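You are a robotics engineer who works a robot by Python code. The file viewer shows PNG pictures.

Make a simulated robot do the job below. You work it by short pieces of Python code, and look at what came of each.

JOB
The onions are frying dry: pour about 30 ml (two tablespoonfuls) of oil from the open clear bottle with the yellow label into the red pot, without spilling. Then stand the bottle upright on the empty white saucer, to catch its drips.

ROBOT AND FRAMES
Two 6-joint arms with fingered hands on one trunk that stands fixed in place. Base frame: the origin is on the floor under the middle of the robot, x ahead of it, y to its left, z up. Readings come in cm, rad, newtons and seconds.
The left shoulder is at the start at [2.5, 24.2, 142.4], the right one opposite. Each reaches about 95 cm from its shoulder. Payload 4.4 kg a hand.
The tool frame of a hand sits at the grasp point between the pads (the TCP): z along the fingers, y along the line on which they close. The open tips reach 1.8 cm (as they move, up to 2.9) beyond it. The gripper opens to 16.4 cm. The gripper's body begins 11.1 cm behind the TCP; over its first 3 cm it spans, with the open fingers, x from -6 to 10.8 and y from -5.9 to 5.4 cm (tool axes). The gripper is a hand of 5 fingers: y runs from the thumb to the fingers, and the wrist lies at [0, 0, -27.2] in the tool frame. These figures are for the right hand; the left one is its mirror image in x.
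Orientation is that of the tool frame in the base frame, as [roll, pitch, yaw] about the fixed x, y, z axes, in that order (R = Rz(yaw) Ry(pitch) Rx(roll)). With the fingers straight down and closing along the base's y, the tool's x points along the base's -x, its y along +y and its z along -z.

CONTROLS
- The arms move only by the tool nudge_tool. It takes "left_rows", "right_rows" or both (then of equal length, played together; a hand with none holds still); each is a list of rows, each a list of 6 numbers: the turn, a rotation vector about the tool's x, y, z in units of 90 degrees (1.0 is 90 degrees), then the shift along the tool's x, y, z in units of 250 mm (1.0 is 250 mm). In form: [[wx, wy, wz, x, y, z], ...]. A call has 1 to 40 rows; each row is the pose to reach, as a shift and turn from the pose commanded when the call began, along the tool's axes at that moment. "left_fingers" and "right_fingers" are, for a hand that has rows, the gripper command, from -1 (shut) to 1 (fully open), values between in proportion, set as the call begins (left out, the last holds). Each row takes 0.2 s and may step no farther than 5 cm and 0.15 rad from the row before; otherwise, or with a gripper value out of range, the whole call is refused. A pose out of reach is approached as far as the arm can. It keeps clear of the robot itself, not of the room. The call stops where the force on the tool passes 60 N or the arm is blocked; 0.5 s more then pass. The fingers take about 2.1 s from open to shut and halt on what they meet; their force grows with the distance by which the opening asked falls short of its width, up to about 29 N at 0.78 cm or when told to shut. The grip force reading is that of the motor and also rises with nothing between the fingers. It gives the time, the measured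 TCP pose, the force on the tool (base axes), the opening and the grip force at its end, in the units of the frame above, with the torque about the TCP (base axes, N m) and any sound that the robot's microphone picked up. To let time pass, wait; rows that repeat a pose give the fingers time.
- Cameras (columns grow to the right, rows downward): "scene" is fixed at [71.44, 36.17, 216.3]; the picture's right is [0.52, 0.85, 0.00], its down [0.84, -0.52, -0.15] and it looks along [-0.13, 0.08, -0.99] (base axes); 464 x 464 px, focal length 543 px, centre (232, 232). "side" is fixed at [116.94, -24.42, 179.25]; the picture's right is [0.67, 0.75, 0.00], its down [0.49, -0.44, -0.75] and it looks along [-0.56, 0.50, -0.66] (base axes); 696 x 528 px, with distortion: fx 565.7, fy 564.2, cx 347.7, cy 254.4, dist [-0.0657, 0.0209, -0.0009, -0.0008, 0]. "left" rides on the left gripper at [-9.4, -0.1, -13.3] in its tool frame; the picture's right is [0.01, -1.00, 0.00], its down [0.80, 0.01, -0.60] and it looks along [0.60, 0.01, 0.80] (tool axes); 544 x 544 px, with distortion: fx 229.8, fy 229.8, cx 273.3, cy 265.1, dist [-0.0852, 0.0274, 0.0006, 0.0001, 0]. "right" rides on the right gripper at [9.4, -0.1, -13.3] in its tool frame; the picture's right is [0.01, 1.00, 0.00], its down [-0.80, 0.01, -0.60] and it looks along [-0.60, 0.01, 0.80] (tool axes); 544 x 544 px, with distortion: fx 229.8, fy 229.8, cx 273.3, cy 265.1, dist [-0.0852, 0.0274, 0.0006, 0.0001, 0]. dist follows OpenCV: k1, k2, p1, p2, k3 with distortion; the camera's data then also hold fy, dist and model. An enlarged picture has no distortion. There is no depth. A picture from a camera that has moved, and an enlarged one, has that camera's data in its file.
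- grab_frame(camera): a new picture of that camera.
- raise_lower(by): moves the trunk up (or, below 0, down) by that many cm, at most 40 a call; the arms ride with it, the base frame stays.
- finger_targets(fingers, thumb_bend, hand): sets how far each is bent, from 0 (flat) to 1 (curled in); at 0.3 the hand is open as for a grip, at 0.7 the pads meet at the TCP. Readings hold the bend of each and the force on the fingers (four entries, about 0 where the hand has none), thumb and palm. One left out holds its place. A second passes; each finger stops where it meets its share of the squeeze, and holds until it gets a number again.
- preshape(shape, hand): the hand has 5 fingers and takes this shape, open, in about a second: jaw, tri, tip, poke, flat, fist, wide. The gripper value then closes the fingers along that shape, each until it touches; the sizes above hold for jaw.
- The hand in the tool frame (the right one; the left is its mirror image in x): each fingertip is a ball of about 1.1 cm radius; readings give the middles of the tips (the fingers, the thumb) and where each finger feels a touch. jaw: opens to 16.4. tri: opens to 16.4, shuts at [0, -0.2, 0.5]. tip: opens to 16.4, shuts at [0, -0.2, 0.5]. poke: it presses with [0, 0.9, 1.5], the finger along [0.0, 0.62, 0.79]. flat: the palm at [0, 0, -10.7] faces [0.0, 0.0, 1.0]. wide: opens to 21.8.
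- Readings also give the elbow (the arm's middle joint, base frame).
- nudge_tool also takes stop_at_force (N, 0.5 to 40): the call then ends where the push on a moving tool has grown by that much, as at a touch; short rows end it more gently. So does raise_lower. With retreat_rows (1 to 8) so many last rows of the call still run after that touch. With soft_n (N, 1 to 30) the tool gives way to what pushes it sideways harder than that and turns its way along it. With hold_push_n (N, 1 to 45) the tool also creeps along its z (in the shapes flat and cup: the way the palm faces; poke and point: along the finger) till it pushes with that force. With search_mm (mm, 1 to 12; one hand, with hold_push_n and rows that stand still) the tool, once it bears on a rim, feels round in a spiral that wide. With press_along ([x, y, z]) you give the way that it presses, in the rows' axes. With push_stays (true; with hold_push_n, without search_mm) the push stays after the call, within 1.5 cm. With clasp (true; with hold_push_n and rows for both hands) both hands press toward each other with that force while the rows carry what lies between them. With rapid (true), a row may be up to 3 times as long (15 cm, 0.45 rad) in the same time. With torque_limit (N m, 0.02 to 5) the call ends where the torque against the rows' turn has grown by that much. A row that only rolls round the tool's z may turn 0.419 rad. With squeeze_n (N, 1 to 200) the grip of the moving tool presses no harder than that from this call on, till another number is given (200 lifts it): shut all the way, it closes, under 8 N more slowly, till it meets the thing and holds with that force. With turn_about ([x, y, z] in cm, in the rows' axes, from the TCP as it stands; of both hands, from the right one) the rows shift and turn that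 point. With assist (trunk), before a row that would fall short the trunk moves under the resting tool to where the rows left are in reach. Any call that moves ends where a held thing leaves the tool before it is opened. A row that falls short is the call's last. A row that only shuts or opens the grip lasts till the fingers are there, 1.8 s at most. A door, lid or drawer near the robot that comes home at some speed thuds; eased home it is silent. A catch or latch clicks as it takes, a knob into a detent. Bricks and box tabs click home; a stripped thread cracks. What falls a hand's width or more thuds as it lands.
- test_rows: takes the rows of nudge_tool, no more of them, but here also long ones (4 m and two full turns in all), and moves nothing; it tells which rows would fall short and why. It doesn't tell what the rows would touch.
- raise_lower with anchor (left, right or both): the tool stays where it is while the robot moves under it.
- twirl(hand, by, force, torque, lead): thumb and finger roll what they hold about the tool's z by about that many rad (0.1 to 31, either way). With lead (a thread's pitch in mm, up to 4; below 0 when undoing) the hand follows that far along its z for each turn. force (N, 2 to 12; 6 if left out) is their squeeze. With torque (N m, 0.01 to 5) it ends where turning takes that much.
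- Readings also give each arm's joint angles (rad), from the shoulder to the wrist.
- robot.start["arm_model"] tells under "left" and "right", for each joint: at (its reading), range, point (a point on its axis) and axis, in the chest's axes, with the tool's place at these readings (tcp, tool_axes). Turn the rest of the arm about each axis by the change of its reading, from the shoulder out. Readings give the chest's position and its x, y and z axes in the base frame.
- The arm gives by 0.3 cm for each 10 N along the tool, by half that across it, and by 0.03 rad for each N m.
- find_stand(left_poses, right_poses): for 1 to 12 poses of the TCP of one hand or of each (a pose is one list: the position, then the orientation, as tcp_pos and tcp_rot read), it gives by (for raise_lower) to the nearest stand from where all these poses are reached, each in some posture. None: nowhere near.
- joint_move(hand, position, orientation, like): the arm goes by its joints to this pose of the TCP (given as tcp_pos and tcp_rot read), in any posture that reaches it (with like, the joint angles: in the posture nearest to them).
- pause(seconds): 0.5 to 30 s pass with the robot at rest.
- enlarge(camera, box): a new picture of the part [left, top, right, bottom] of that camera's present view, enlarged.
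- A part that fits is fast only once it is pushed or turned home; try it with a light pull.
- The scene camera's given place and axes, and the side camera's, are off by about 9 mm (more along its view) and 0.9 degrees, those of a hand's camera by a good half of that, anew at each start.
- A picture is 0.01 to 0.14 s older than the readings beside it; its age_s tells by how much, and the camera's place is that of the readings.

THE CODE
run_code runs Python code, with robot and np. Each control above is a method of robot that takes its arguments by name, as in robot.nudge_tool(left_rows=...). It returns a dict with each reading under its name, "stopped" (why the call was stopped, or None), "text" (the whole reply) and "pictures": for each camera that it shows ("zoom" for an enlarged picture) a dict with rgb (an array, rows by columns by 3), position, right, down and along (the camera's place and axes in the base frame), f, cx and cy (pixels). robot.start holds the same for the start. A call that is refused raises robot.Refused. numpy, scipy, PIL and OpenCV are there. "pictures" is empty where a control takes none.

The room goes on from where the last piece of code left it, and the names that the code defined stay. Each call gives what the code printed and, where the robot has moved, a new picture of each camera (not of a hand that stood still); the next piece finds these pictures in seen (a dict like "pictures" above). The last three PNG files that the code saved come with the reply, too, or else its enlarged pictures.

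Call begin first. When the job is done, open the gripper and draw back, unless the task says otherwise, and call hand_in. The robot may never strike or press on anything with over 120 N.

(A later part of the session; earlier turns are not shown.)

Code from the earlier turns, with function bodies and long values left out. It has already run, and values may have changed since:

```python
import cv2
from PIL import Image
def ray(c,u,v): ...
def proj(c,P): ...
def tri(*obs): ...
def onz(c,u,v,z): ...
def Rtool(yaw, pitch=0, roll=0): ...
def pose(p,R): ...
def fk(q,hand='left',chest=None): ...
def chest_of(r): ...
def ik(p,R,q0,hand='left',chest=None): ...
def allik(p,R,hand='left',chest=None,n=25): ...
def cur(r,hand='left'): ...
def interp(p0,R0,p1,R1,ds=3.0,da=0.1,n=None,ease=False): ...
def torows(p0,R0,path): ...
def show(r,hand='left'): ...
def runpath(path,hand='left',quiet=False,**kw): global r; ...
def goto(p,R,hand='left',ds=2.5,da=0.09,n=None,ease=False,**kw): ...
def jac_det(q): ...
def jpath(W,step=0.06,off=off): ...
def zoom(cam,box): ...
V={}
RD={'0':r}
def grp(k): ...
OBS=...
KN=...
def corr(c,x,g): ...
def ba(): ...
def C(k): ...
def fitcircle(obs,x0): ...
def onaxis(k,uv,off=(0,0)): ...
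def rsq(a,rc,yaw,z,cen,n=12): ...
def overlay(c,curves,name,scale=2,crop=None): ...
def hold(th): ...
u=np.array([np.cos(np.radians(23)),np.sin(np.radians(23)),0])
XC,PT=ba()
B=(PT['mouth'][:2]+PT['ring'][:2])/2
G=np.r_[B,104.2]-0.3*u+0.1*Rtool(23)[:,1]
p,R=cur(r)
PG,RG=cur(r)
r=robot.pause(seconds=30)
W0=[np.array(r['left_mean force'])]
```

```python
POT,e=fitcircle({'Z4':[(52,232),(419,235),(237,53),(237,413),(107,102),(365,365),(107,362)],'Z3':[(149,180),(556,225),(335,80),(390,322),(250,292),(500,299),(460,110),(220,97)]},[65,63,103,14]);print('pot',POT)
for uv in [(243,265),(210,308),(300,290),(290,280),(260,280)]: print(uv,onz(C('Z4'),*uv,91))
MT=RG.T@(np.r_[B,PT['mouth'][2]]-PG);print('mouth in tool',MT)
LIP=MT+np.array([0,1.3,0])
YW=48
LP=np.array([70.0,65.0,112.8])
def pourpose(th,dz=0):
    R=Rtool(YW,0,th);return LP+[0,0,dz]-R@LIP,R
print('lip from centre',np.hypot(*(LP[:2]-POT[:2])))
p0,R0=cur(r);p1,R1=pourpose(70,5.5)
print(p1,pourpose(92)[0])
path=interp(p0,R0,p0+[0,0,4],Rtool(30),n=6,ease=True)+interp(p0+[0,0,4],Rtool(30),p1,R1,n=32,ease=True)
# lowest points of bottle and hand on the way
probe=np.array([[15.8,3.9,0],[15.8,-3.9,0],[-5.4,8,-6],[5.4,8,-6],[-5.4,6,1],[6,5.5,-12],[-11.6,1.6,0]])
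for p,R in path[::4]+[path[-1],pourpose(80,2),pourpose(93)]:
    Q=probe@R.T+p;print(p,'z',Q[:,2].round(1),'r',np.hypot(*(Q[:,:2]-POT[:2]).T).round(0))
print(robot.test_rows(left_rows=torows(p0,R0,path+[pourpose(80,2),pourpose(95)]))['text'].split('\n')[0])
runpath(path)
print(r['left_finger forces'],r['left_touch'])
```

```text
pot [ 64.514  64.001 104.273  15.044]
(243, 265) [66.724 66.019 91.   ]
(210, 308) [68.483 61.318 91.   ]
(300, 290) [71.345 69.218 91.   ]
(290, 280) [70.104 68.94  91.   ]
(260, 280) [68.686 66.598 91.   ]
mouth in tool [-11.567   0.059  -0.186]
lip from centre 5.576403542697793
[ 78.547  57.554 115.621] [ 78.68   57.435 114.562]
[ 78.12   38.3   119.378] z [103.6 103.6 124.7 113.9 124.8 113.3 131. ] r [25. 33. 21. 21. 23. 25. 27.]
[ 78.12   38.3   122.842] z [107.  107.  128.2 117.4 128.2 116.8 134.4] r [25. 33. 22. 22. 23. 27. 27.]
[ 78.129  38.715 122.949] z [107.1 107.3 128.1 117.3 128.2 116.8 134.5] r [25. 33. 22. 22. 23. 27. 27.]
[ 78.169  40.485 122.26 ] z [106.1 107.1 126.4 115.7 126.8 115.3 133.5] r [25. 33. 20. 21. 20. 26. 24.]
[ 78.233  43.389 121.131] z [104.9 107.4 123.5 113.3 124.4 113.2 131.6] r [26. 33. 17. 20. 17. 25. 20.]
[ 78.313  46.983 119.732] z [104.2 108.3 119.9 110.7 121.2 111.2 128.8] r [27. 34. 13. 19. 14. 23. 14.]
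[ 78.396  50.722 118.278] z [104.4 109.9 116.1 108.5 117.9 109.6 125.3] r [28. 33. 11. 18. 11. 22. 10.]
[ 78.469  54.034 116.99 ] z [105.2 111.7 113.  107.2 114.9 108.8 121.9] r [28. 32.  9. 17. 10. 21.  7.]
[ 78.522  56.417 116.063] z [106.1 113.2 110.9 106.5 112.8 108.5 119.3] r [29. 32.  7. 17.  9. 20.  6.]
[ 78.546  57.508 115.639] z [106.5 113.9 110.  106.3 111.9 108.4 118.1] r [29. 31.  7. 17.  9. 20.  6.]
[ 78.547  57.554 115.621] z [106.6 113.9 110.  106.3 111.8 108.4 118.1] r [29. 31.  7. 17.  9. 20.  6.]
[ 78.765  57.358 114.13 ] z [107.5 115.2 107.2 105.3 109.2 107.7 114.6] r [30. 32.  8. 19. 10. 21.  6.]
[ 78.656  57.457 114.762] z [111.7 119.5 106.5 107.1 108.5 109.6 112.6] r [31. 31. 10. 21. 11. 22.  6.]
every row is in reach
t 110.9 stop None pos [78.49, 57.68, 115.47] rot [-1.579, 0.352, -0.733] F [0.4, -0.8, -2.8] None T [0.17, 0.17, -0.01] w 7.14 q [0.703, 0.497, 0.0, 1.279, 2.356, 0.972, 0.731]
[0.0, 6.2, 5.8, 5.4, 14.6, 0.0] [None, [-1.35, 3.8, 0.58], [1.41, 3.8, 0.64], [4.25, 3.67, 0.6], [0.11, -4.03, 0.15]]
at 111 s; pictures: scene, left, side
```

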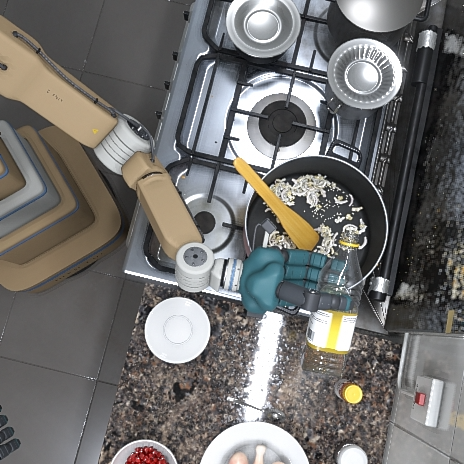

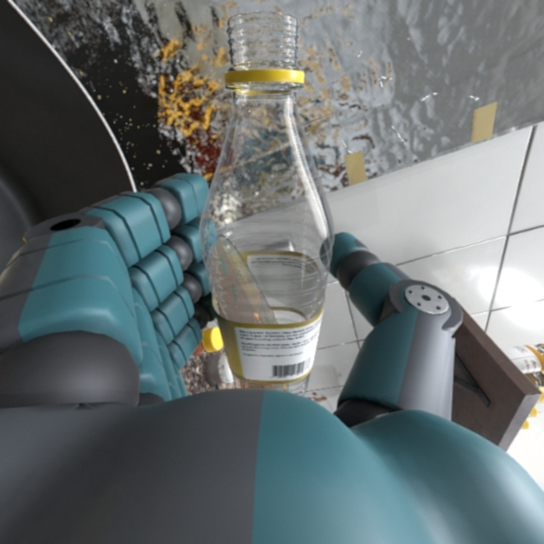

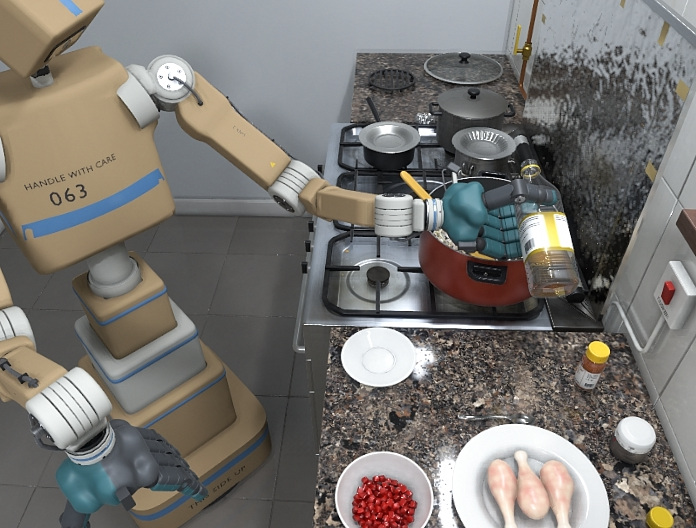

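```python
def tilt(r):
    p,R=cur(r);return float(np.degrees(np.arccos(-R[2,0])))
PP=np.array([78.4,57.5,115.4])
goto(PP,Rtool(YW,0,80),n=8,ease=True)
r=robot.pause(seconds=1.5)
r=robot.pause(seconds=30);show(r);W0.append(np.array(r['left_mean force']));print(tilt(r),r['left_finger forces'])
p,R=cur(r);print('lip',p+R@LIP)
RD['80a']=r
V['L80a']=zoom('left',[170,120,350,340]);V['L80an']=zoom('left',[130,0,330,200])
V['sc80a']=zoom('scene',[290,185,400,295])
```

```text
t 113.1 stop None pos [78.41, 57.41, 115.48] rot [-1.564, 0.169, -0.732] F [0.3, 0.5, -3.6] None T [0.15, 0.2, -0.02] w 7.14 q [0.695, 0.492, 0.0, 1.283, 2.334, 0.962, 0.929]
t 144.6 stop None pos [78.41, 57.4, 115.46] rot [-1.564, 0.171, -0.731] F [0.5, -0.3, -2.1] [-0.03, -0.01, -3.08] T [0.14, 0.16, 0.0] w 7.14 q [0.695, 0.492, 0.0, 1.283, 2.334, 0.962, 0.929]
80.20242170326291 [0.1, 6.3, 5.8, 5.2, 14.3, 0.0]
lip [ 69.633  65.033 116.088]
at 145 s; pictures: scene, left, side, 099_zoom.png, 100_zoom.png, 101_zoom.png
```

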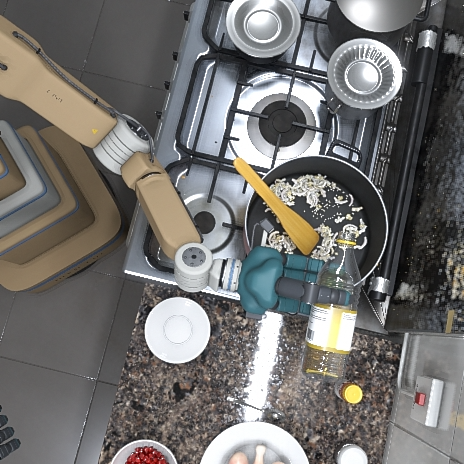

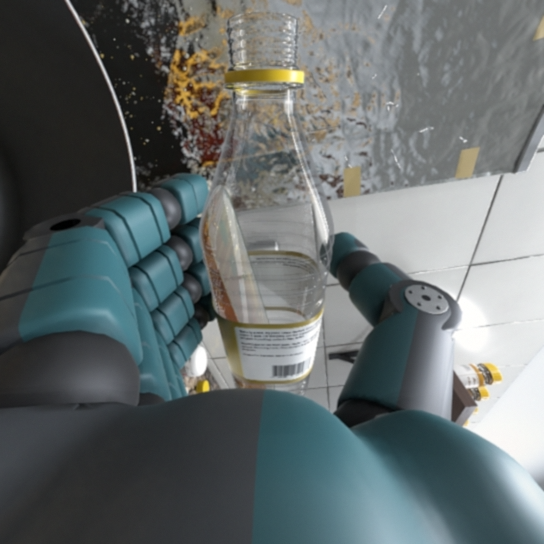

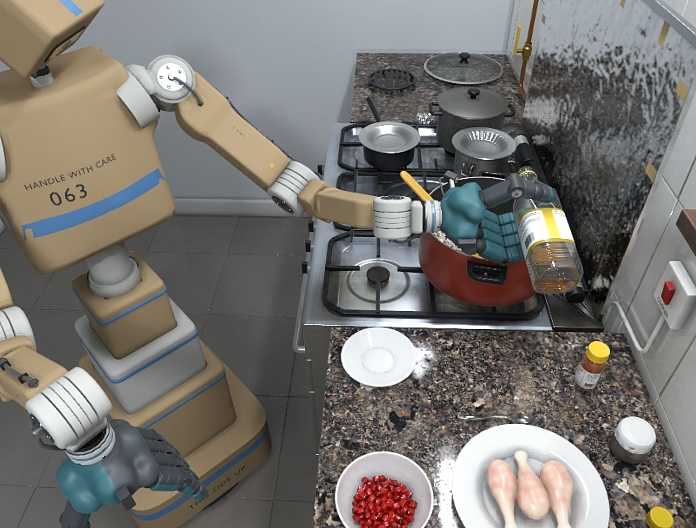

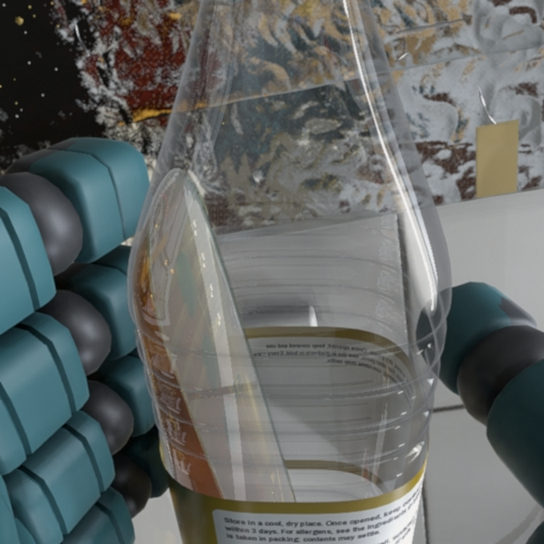

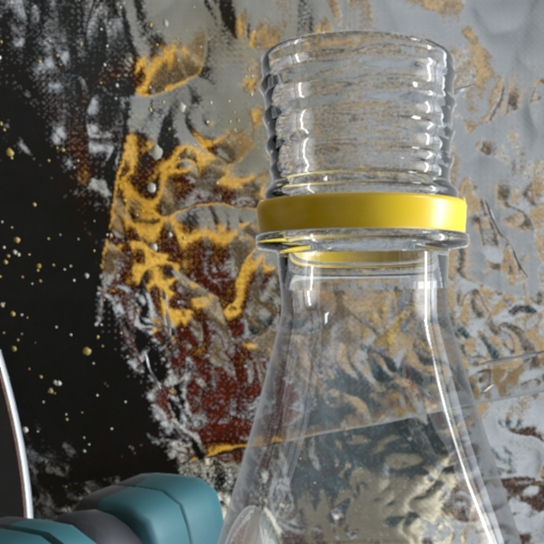

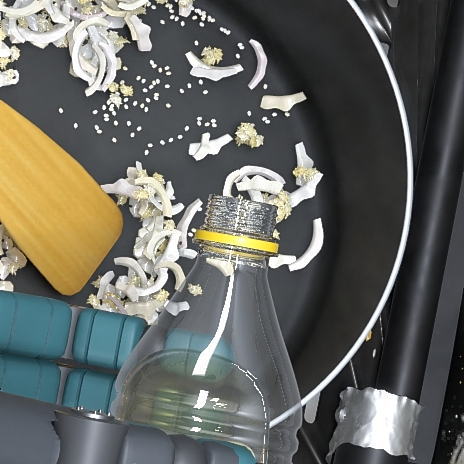

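```python
cmd=80.0
def turn(to,n=3,holdn=0):
    global r,cmd
    d=to-cmd
    rows=[[0,0,-d*(i+1)/n/90,0,0,0] for i in range(n)]+[[0,0,-d/90,0,0,0]]*holdn
    r=robot.nudge_tool(left_rows=rows);cmd=to
    return r
def mont(ims,name,labels=None,cols=4,size=None):
    out=[]
    for i,im in enumerate(ims):
        im=np.ascontiguousarray(im).copy()
        if size: im=cv2.resize(im,size,interpolation=cv2.INTER_AREA)
        if labels: cv2.putText(im,str(labels[i]),(4,im.shape[0]-8),cv2.FONT_HERSHEY_SIMPLEX,0.6,(0,255,0),2)
        out.append(im)
    while len(out)%cols: out.append(np.zeros_like(out[0]))
    Image.fromarray(np.vstack([np.hstack(out[i:i+cols]) for i in range(0,len(out),cols)])).save(name)
NB=[130,0,330,200];BB=[170,120,350,340]
REF={}
ims=[];lab=[]
for th in (84,86.5):
    turn(th,n=5,holdn=5);a=zoom('left',NB);b=zoom('left',BB);REF[th]=(tilt(r),a,b)
    print(r['clock'],tilt(r),r['left_tcp_pos'],r['left_joint angles'])
    ims+=[a['rgb'],b['rgb']];lab+=[round(tilt(r),2)]*2
turn(84,n=3);print(tilt(r))
mont(ims,'a.png',lab,cols=2)
```

```text
146.6 84.1558304896656 [78.42, 57.41, 115.43] [0.696, 0.492, 0.0, 1.285, 2.342, 0.965, 0.99]
149.3 86.50495744970199 [78.38, 57.27, 115.37] [0.695, 0.49, 0.0, 1.285, 2.335, 0.962, 1.037]
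84.21312626917869
at 151 s; pictures: scene, left, side, a.png
```

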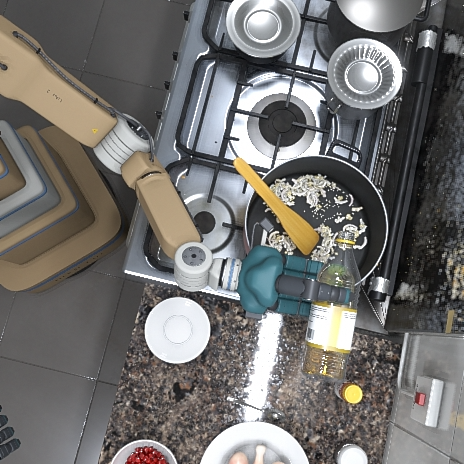

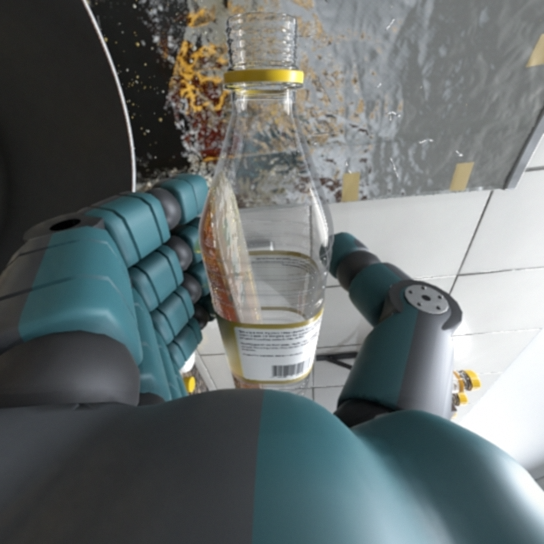

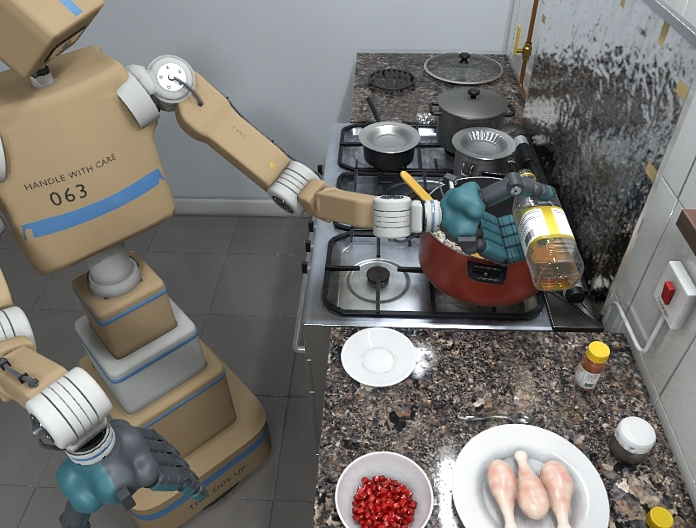

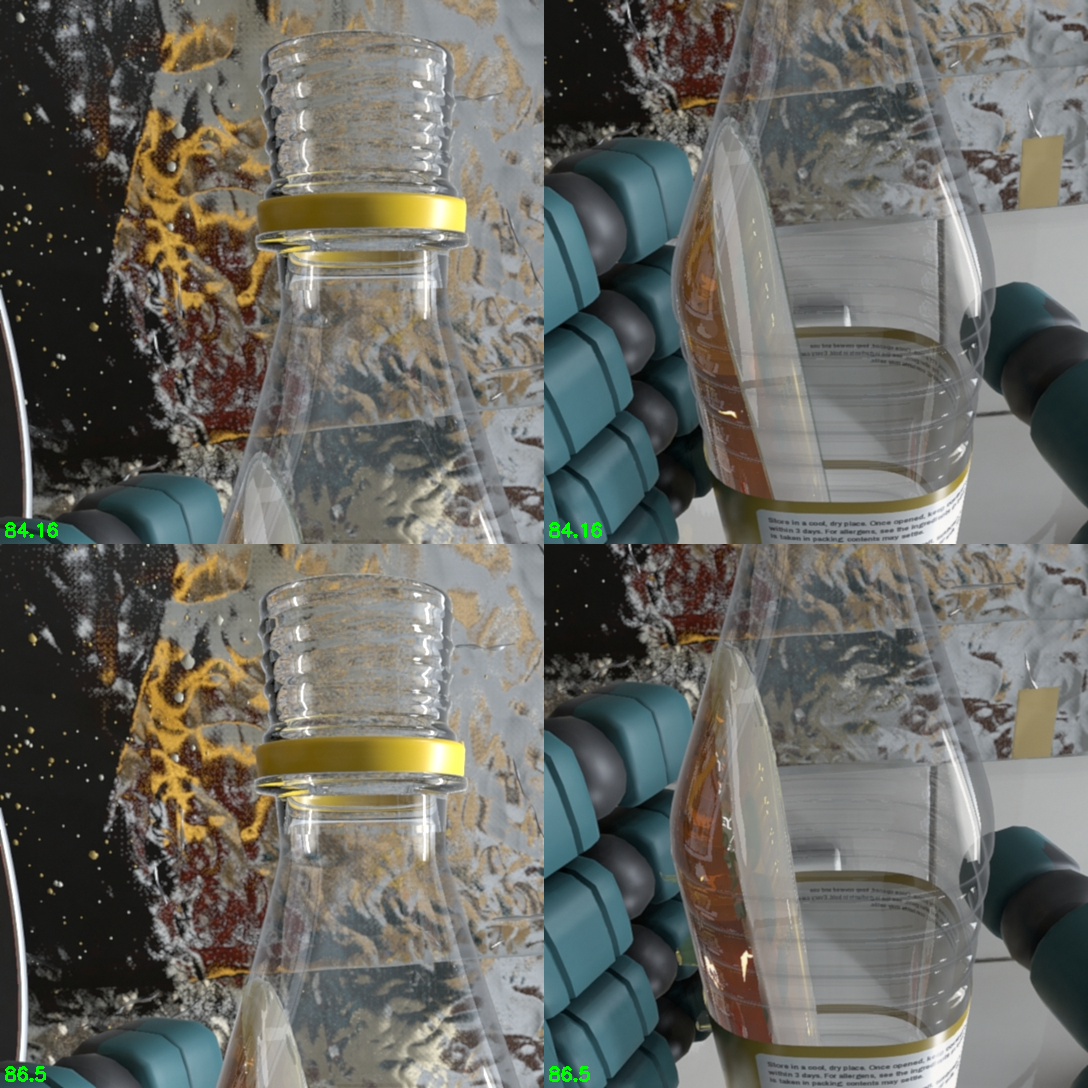

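```python
ims=[];lab=[]
for th,n in ((88.5,10),(89.7,5)):
    turn(th,n=n,holdn=5);a=zoom('left',NB);b=zoom('left',BB);REF[th]=(tilt(r),a,b)
    print(r['clock'],tilt(r),r['left_tcp_pos'],r['left_joint angles'],[l for l in r['text'].split('\n') if 'sound' in l or 'hear' in l])
    ims+=[a['rgb'],b['rgb']];lab+=[round(tilt(r),2)]*2
turn(86.5,n=4);print(tilt(r))
mont(ims,'a.png',lab,cols=2)
```

```text
158.0 88.96867596876452 [78.29, 57.44, 115.45] [0.689, 0.49, 0.0, 1.292, 2.337, 0.962, 1.075] []
160.8 89.77081688194767 [78.48, 57.38, 115.41] [0.691, 0.492, 0.0, 1.288, 2.335, 0.958, 1.094] []
86.96332368580664
at 163 s; pictures: scene, side, a.png
```

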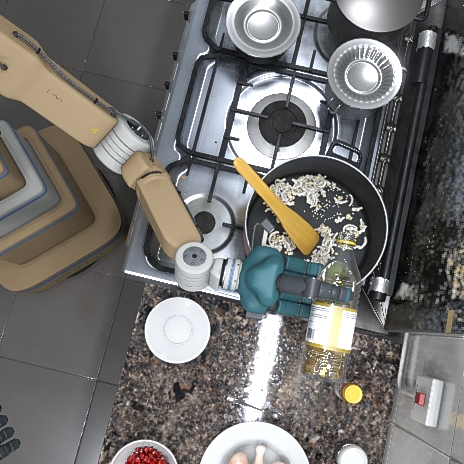

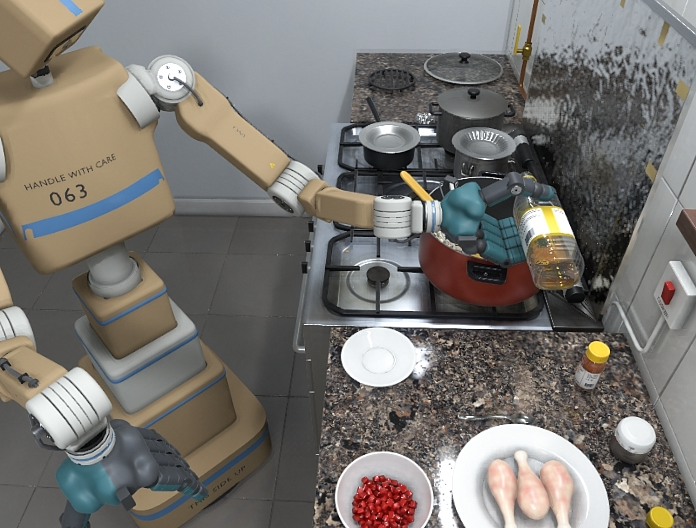

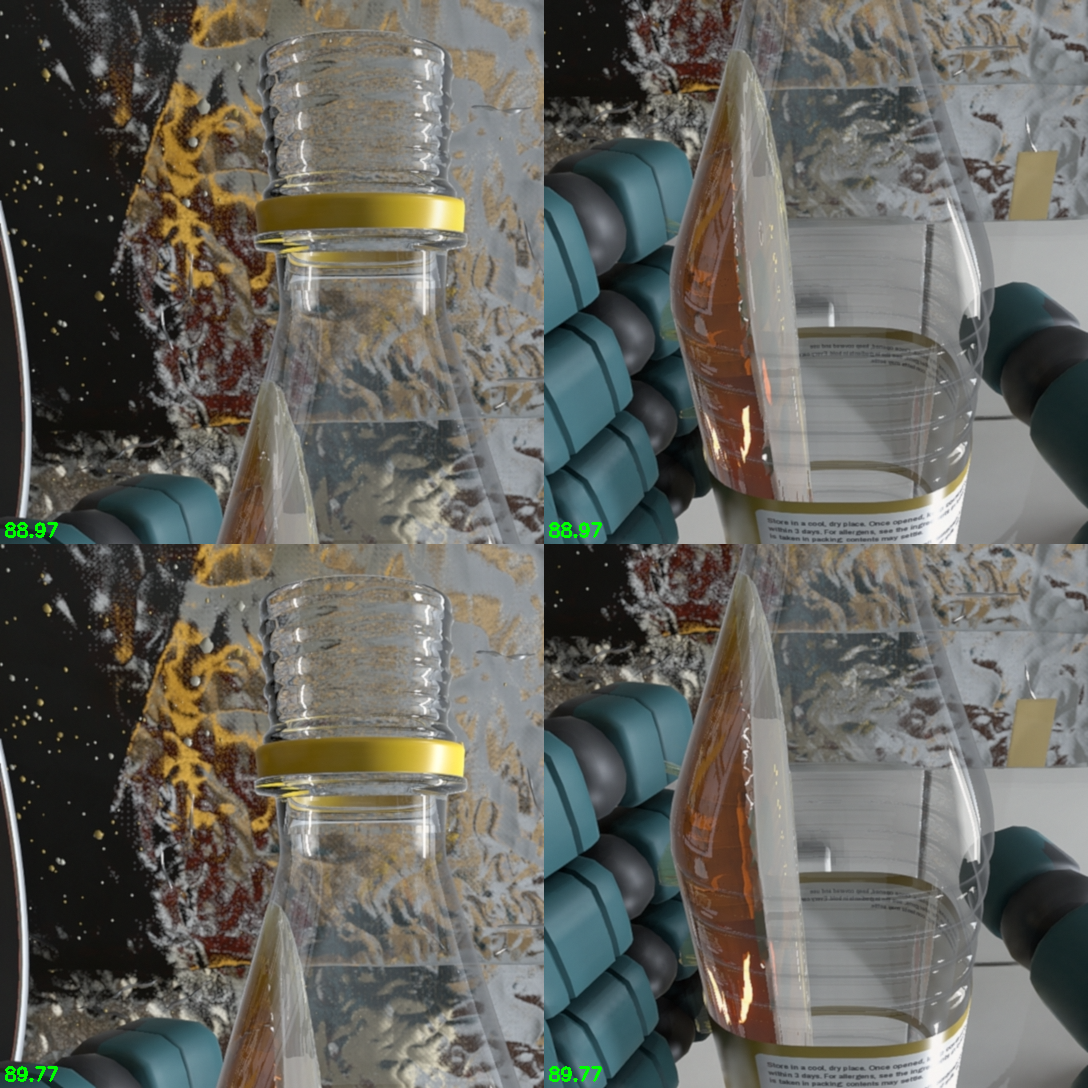

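```python
TB=[200,60,310,190]
G0=[]
ims=[];lab=[]
for th,n in ((88.0,6),(89.3,6),(90.4,6)):
    turn(th,n=n);r=robot.pause(seconds=2.5 if th<90 else 1.5);a=zoom('left',TB);G0.append((tilt(r),a,r))
    print(r['clock'],tilt(r),r['left_tcp_rot'],r['left_mean force'])
    ims+=[a['rgb']];lab+=[round(tilt(r),2)]
a=zoom('left',NB);ims.append(a['rgb']);lab.append('neck')
turn(88.0,n=4);print(tilt(r))
mont(ims,'a.png',lab,cols=2)
```

```text
170.8 88.22383083509445 [-1.564, 0.031, -0.742] [0.09, 0.15, -3.04]
175.4 89.36974642535608 [-1.564, 0.011, -0.735] [0.11, -0.07, -3.01]
178.8 90.51566201561775 [-1.562, -0.009, -0.735] [-0.04, -0.08, -3.09]
88.33842239412061
at 181 s; pictures: scene, side, a.png
```

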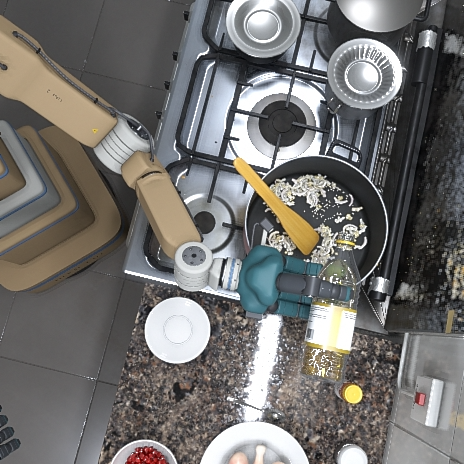

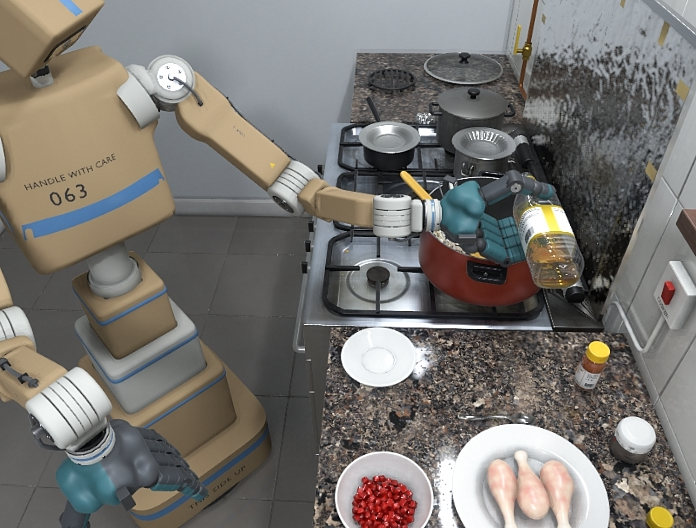

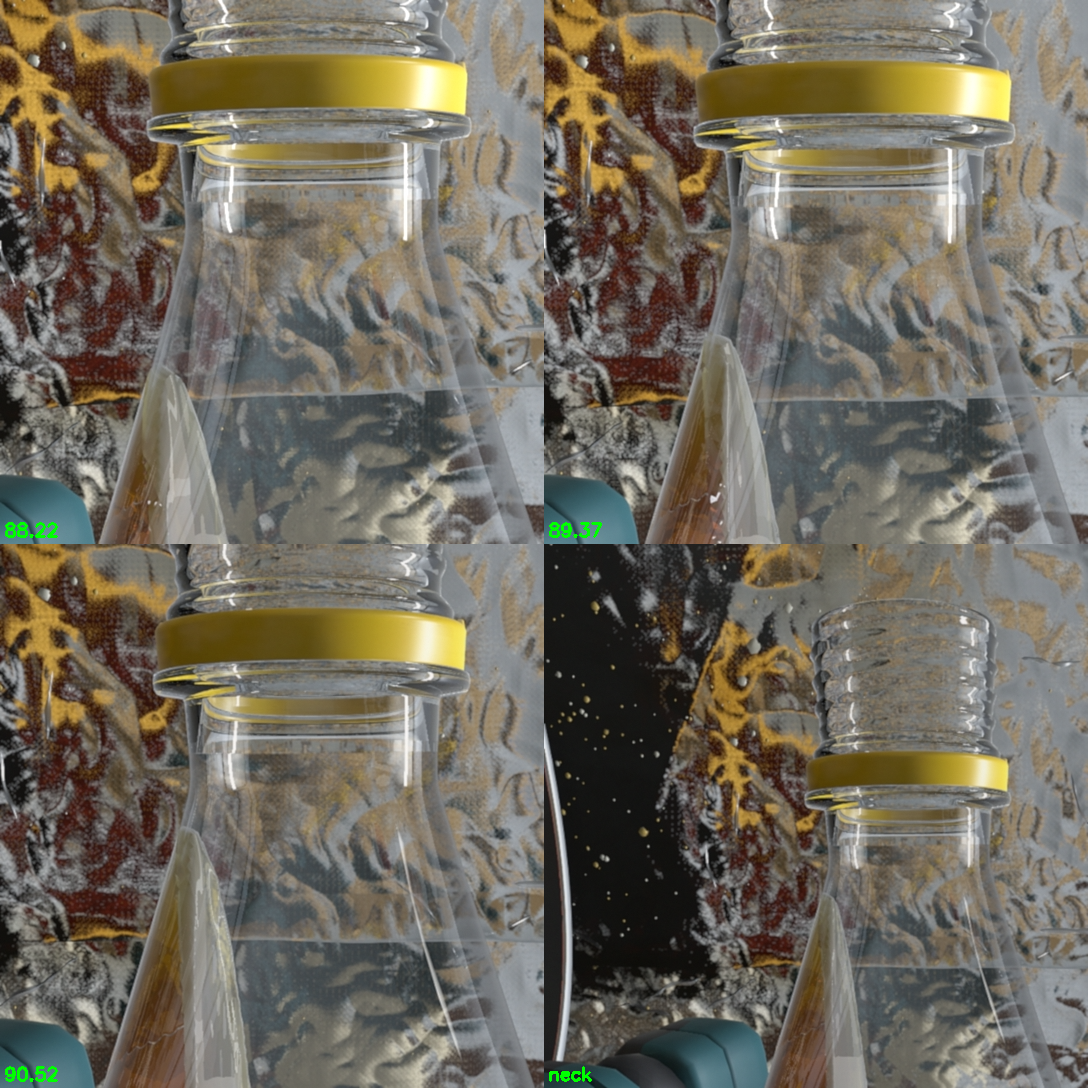

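```python
def ringfit(c):
    im=c['rgb'].astype(int);hsv=cv2.cvtColor(c['rgb'],cv2.COLOR_RGB2HSV)
    m=((hsv[...,0]>20)&(hsv[...,0]<32)&(hsv[...,1]>150)&(hsv[...,2]>60)).astype(np.uint8)
    m=cv2.morphologyEx(m,cv2.MORPH_OPEN,np.ones((5,5),np.uint8))
    n,l,st,ce=cv2.connectedComponentsWithStats(m);i=1+np.argmax(st[1:,4]);x,y,w,h,a=st[i]
    return np.round([(ce[i][0]-c['cx'])/c['f']*1000,(ce[i][1]-c['cy'])/c['f']*1000,w/c['f']*1000],1)
print('upright',ringfit(V['L5n']),'80',ringfit(V['L80an']))
for th in REF: print(th,ringfit(REF[th][1]))
for t,a,rr in G0: print(t,ringfit(a),rr['left_finger forces'],rr['left_touch'],rr['left_torque'])
a=zoom('left',NB);print('now',ringfit(a),r['left_finger forces'],r['left_touch'],r['left_fingertips'])
f=robot.grab_frame(camera='left')['pictures']['left']
mont([V['Lg']['rgb'],f['rgb']],'a.png',cols=2)
Image.fromarray(zoom('scene',[240,210,400,390])['rgb']).save('b.png')
```

```text
upright [ -44.2 -866.3  357.9] 80 [ -75.3 -868.9  292.3]
84 [ -75.9 -869.2  290.5]
86.5 [ -78.3 -869.3  288.8]
88.5 [ -77.5 -868.8  288.8]
89.7 [ -78.4 -868.4  290.5]
88.22383083509445 [ -75.4 -855.7  288.1] [0.0, 6.9, 6.3, 5.7, 15.6, 0.0] [None, [-1.37, 3.79, 0.56], [1.44, 3.77, 0.58], [4.23, 3.81, 0.58], [-0.02, -3.95, 0.23]] [0.12, 0.13, 0.03]
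89.36974642535608 [ -73.4 -848.7  282.4] [0.0, 7.0, 6.3, 5.7, 15.6, 0.0] [None, [-1.41, 3.8, 0.61], [1.35, 3.78, 0.56], [4.26, 3.81, 0.58], [0.03, -3.94, 0.2]] [0.17, 0.11, 0.06]
90.51566201561775 [ -70.7 -845.3  280.1] [0.0, 6.9, 6.2, 5.7, 15.8, 0.0] [None, [-1.4, 3.79, 0.66], [1.42, 3.73, 0.65], [4.27, 3.79, 0.58], [0.04, -3.95, 0.18]] [0.05, 0.1, 0.01]
now [ -69.3 -837.3  278.3] [0.0, 6.8, 6.4, 5.8, 15.7, 0.1] [None, [-1.41, 3.84, 0.66], [1.38, 3.86, 0.62], [4.27, 3.79, 0.58], [-0.02, -3.95, 0.21]] [[-4.25, 4.71, 0.7], [-1.5, 4.77, 0.72], [1.45, 4.68, 0.69], [4.29, 4.72, 0.72], [-0.03, -5.13, 0.28]]
at 185 s; pictures: a.png, b.png
```

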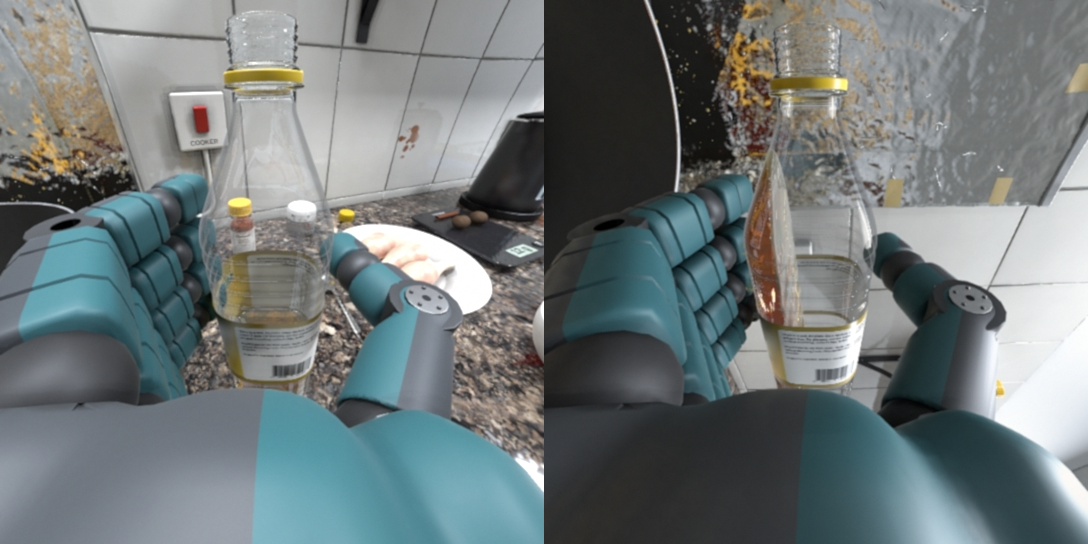

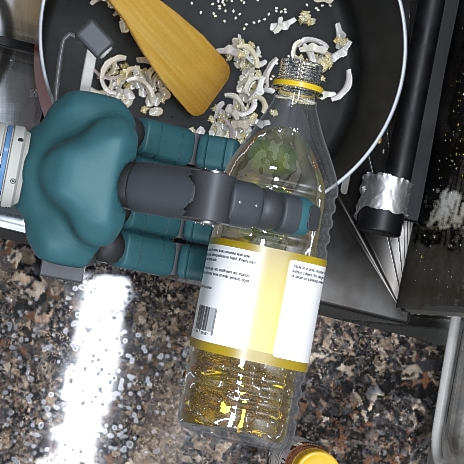

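```python
for i in range(4):
    r=robot.pause(seconds=1.5);a=zoom('left',NB);print(r['clock'],round(tilt(r),2),ringfit(a),r['left_finger forces'],r['left_finger_force'],r['left_width'],r['left_fingertips'])
print(r['text'])
```

```text
190.7 88.4 [ -69.1 -826.2  278.3] [0.0, 6.5, 6.3, 6.2, 15.6, 0.0] 16.6 7.12 [[-4.25, 4.71, 0.7], [-1.5, 4.77, 0.72], [1.45, 4.68, 0.69], [4.29, 4.72, 0.72], [-0.03, -5.13, 0.28]]
192.7 88.4 [ -66.9 -826.5  273. ] [0.0, 6.6, 6.3, 6.2, 15.6, 0.0] 16.3 7.12 [[-4.25, 4.71, 0.7], [-1.5, 4.77, 0.72], [1.45, 4.68, 0.69], [4.29, 4.72, 0.72], [-0.03, -5.13, 0.28]]
194.7 88.4 [ -67.9 -820.6  276.5] [0.0, 6.7, 6.4, 6.0, 15.5, 0.1] 16.4 7.12 [[-4.25, 4.71, 0.7], [-1.5, 4.77, 0.72], [1.45, 4.68, 0.69], [4.29, 4.72, 0.72], [-0.03, -5.13, 0.28]]
196.6 88.4 [ -67.6 -818.6  276.5] [0.0, 6.5, 6.3, 6.1, 15.7, 0.0] 15.9 7.12 [[-4.25, 4.71, 0.7], [-1.5, 4.77, 0.72], [1.45, 4.68, 0.69], [4.29, 4.72, 0.72], [-0.03, -5.13, 0.28]]
clock: 196.6
left_tcp_pos: [78.32, 57.39, 115.47]
left_tcp_rot: [-1.571, 0.028, -0.736]
left_ft_force: [1.6, 2.0, -2.6]
left_mean force: [-0.06, 0.11, -2.98]
left_torque: [0.19, 0.07, 0.13]
left_width: 7.12
left_finger_force: 15.9
left_shape: jaw
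left_bend: [0.53, 0.52]
left_finger forces: [0.0, 6.5, 6.3, 6.1, 15.7, 0.0]
left_fingertips: [[-4.25, 4.71, 0.7], [-1.5, 4.77, 0.72], [1.45, 4.68, 0.69], [4.29, 4.72, 0.72], [-0.03, -5.13, 0.28]]
left_touch: [-, [-1.38, 3.73, 0.61], [1.38, 3.88, 0.56], [4.3, 3.73, 0.6], [0.0, -3.97, 0.27]]
left_joint angles: [0.693, 0.496, 0.0, 1.292, 2.351, 0.967, 1.058]
left_elbow: [27.98, 37.96, 105.94]
right_tcp_pos: [66.13, -24.22, 95.16]
right_tcp_rot: [-3.137, -0.001, -3.14]
right_ft_force: [-0.3, -0.3, 0.0]
right_mean force: [0.04, 0.13, -0.06]
right_torque: [0.02, 0.0, 0.0]
right_width: 16.4
right_finger_force: 0.1
right_shape: jaw
right_bend: [0.3, 0.3]
right_finger forces: [0.0, 0.1, 0.0, 0.0, 0.0, 0.1]
right_fingertips: [[4.32, 9.31, 0.66], [1.39, 9.33, 0.74], [-1.45, 9.32, 0.68], [-4.34, 9.33, 0.67], [-0.01, -9.56, 0.4]]
right_joint angles: [0.977, 0.279, 0.0, 1.093, 0.319, -2.023, -1.405]
right_elbow: [35.04, -28.25, 110.86]
trunk travel left (down, up): [-52.5, 21.7]
chest position: [1.49, 0.2, 127.3]
chest axes: [[0.9997, 0.0, -0.0227], [0.0, 1.0, -0.0015], [0.0227, 0.0015, 0.9997]]
at 197 s; pictures: scene, side, 137_zoom.png, 139_zoom.png, 141_zoom.png
```

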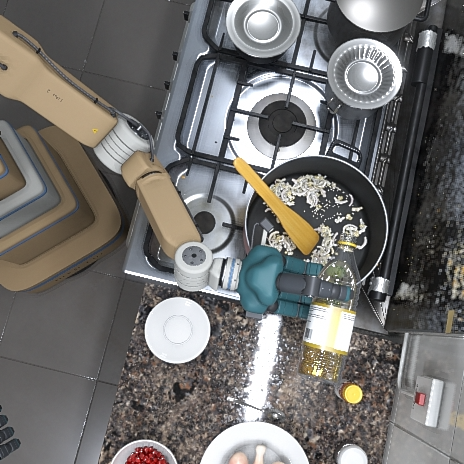

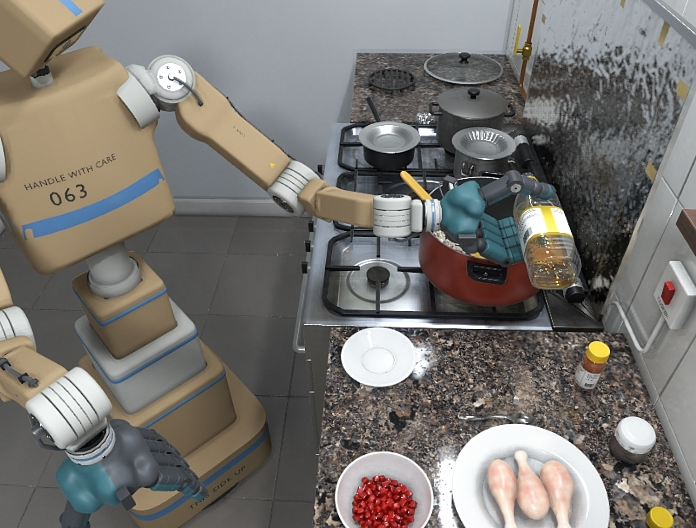

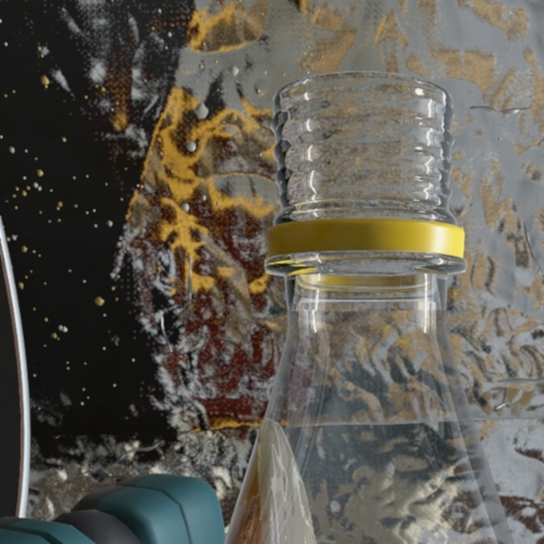

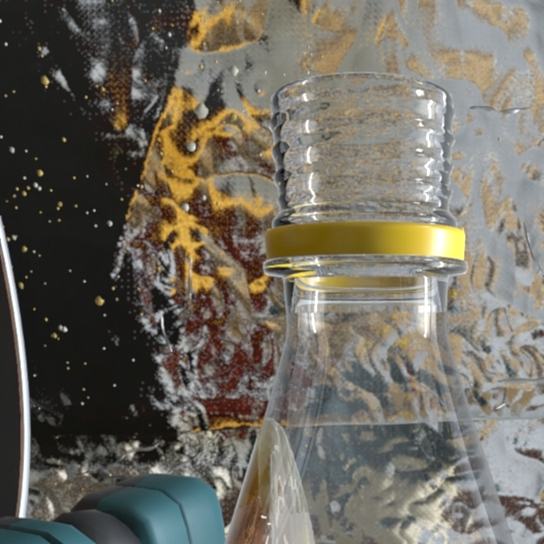

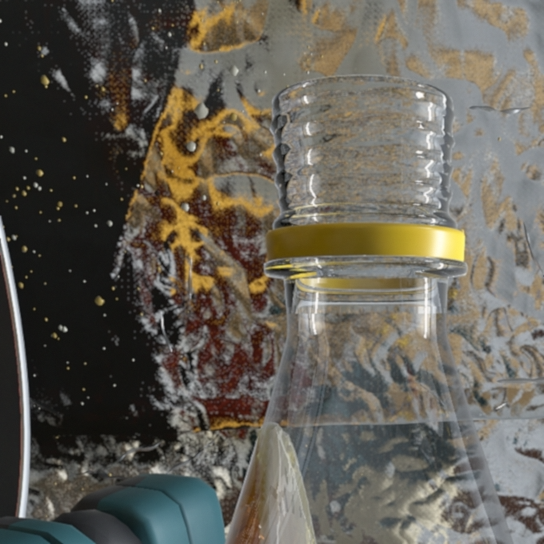

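```python
turn(75,n=6)
def watch(n=3,dt=1.0):
    global r
    for i in range(n):
        r=robot.pause(seconds=dt);a=zoom('left',NB);print(r['clock'],round(tilt(r),2),ringfit(a),r['left_finger forces'],r['left_ft_force'],r['left_torque'],r['left_width'])
watch(2)
r=robot.nudge_tool(left_rows=[[0]*6]*3,left_fingers=-1,squeeze_n=25)
watch(3);print(r['left_fingertips'],r['left_touch'])
f=robot.grab_frame(camera='left')['pictures']['left']
mont([V['Lg']['rgb'],f['rgb']],'a.png',cols=2)
Image.fromarray(zoom('scene',[240,210,400,390])['rgb']).save('b.png')
```

```text
203.4 75.39 [ -64.6 -812.   276.5] [0.1, 6.0, 6.3, 6.4, 15.8, 0.1] [-0.7, 1.0, -3.0] [0.19, 0.19, 0.01] 7.12
204.4 75.39 [ -64.3 -812.1  274.8] [0.1, 6.2, 6.3, 6.3, 15.9, 0.0] [0.3, -0.1, -4.2] [0.15, 0.17, 0.01] 7.12
206.1 75.39 [ -73.  -812.1  274.8] [0.0, 8.8, 8.6, 8.4, 22.6, 0.0] [-0.1, -0.4, -3.2] [0.16, 0.18, 0.0] 7.02
207.1 75.39 [ -73.1 -812.1  274.8] [0.0, 8.7, 8.6, 8.3, 22.5, 0.0] [0.3, 0.0, -3.1] [0.15, 0.17, -0.03] 7.02
208.1 75.39 [ -72.5 -812.1  274.8] [0.1, 8.8, 8.5, 8.3, 22.6, 0.1] [0.2, 0.4, -3.3] [0.16, 0.19, -0.01] 7.02
[[-4.25, 4.71, 0.7], [-1.5, 4.77, 0.72], [1.45, 4.68, 0.69], [4.29, 4.72, 0.72], [-0.02, -4.86, 0.28]] [None, [-1.46, 3.74, 0.58], [1.41, 3.81, 0.6], [4.34, 3.81, 0.63], [0.02, -3.82, 0.19]]
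at 208 s; pictures: scene, left, side, a.png, b.png
```

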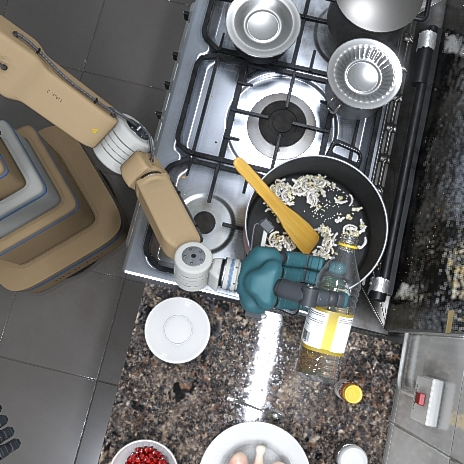

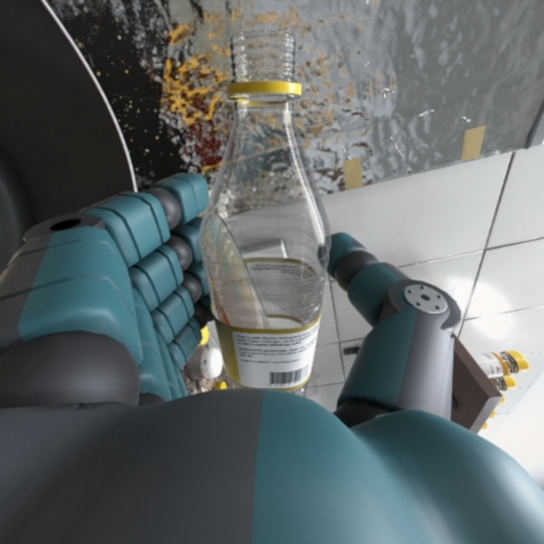

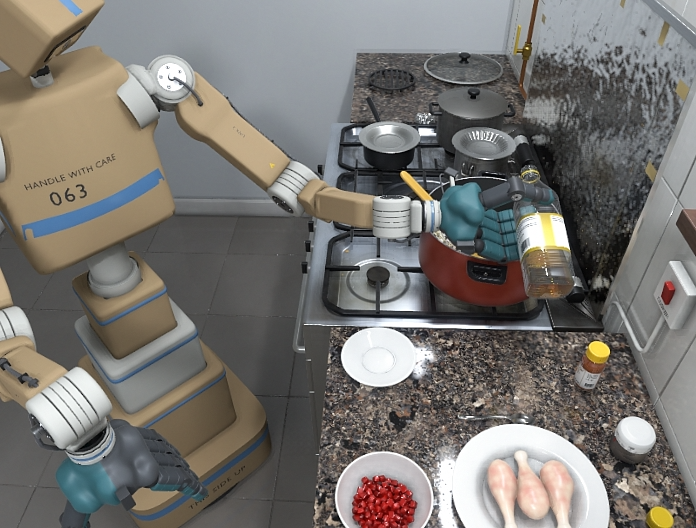

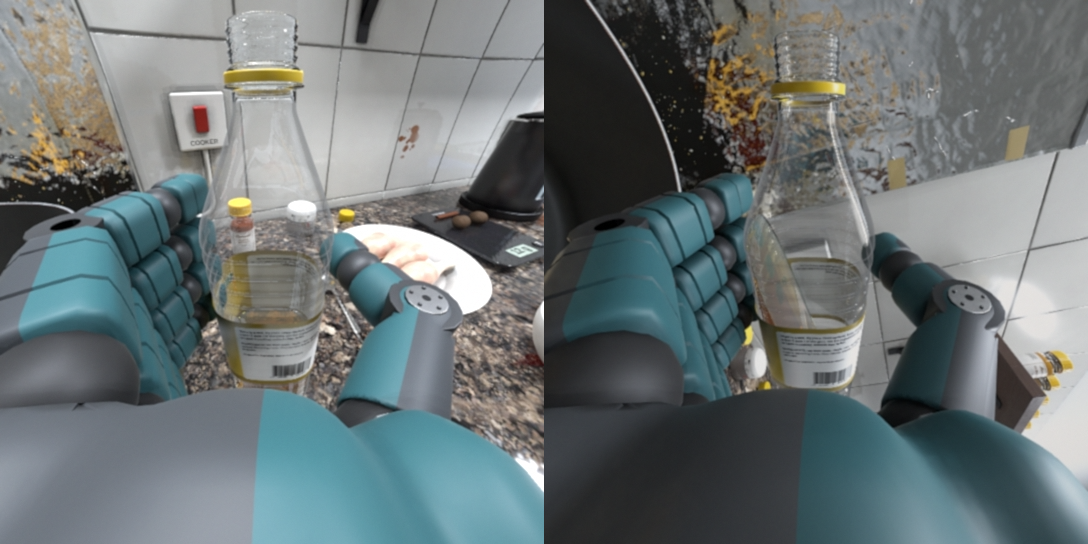

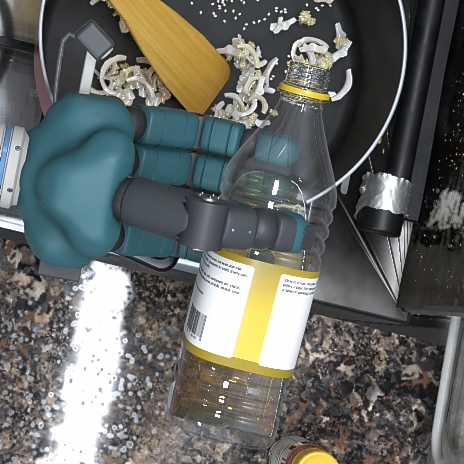

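```python
TB=[190,70,320,200]
G1=[];ims=[];lab=[]
for th,n in ((84.0,10),(86.5,6),(88.5,6),(90,5)):
    turn(th,n=n);r=robot.pause(seconds=2.0);a=zoom('left',TB);G1.append((tilt(r),a,r))
    print(r['clock'],round(tilt(r),2),ringfit(a),r['left_tcp_rot'],r['left_mean force'],r['left_ft_force'],r['left_torque'])
    ims+=[a['rgb']];lab+=[round(tilt(r),2)]
Image.fromarray(zoom('scene',[240,210,400,390])['rgb']).save('b.png')
turn(84.0,n=6);print(tilt(r),ringfit(zoom('left',TB)))
mont(ims,'a.png',lab,cols=2)
```

```text
212.6 84.16 [ -73.3 -812.5  271.9] [-1.565, 0.102, -0.734] [0.11, 0.05, -2.88] [-0.5, -0.2, -3.3] [0.15, 0.15, 0.02]
215.8 86.5 [ -73.5 -812.7  270.8] [-1.565, 0.061, -0.737] [-0.08, -0.12, -2.98] [-0.2, -0.5, -4.3] [0.13, 0.1, -0.01]
219.5 88.68 [ -73.8 -812.9  271.9] [-1.566, 0.023, -0.737] [-0.09, -0.05, -3.08] [-0.3, 1.0, -3.6] [0.1, 0.16, -0.01]
222.9 90.29 [ -73.4 -813.   269.6] [-1.567, -0.005, -0.738] [0.07, 0.01, -3.16] [0.3, -0.3, -2.6] [0.15, 0.09, 0.0]
84.38501360771792 [ -73.4 -812.6  271.9]
at 225 s; pictures: scene, left, side, b.png, a.png
```

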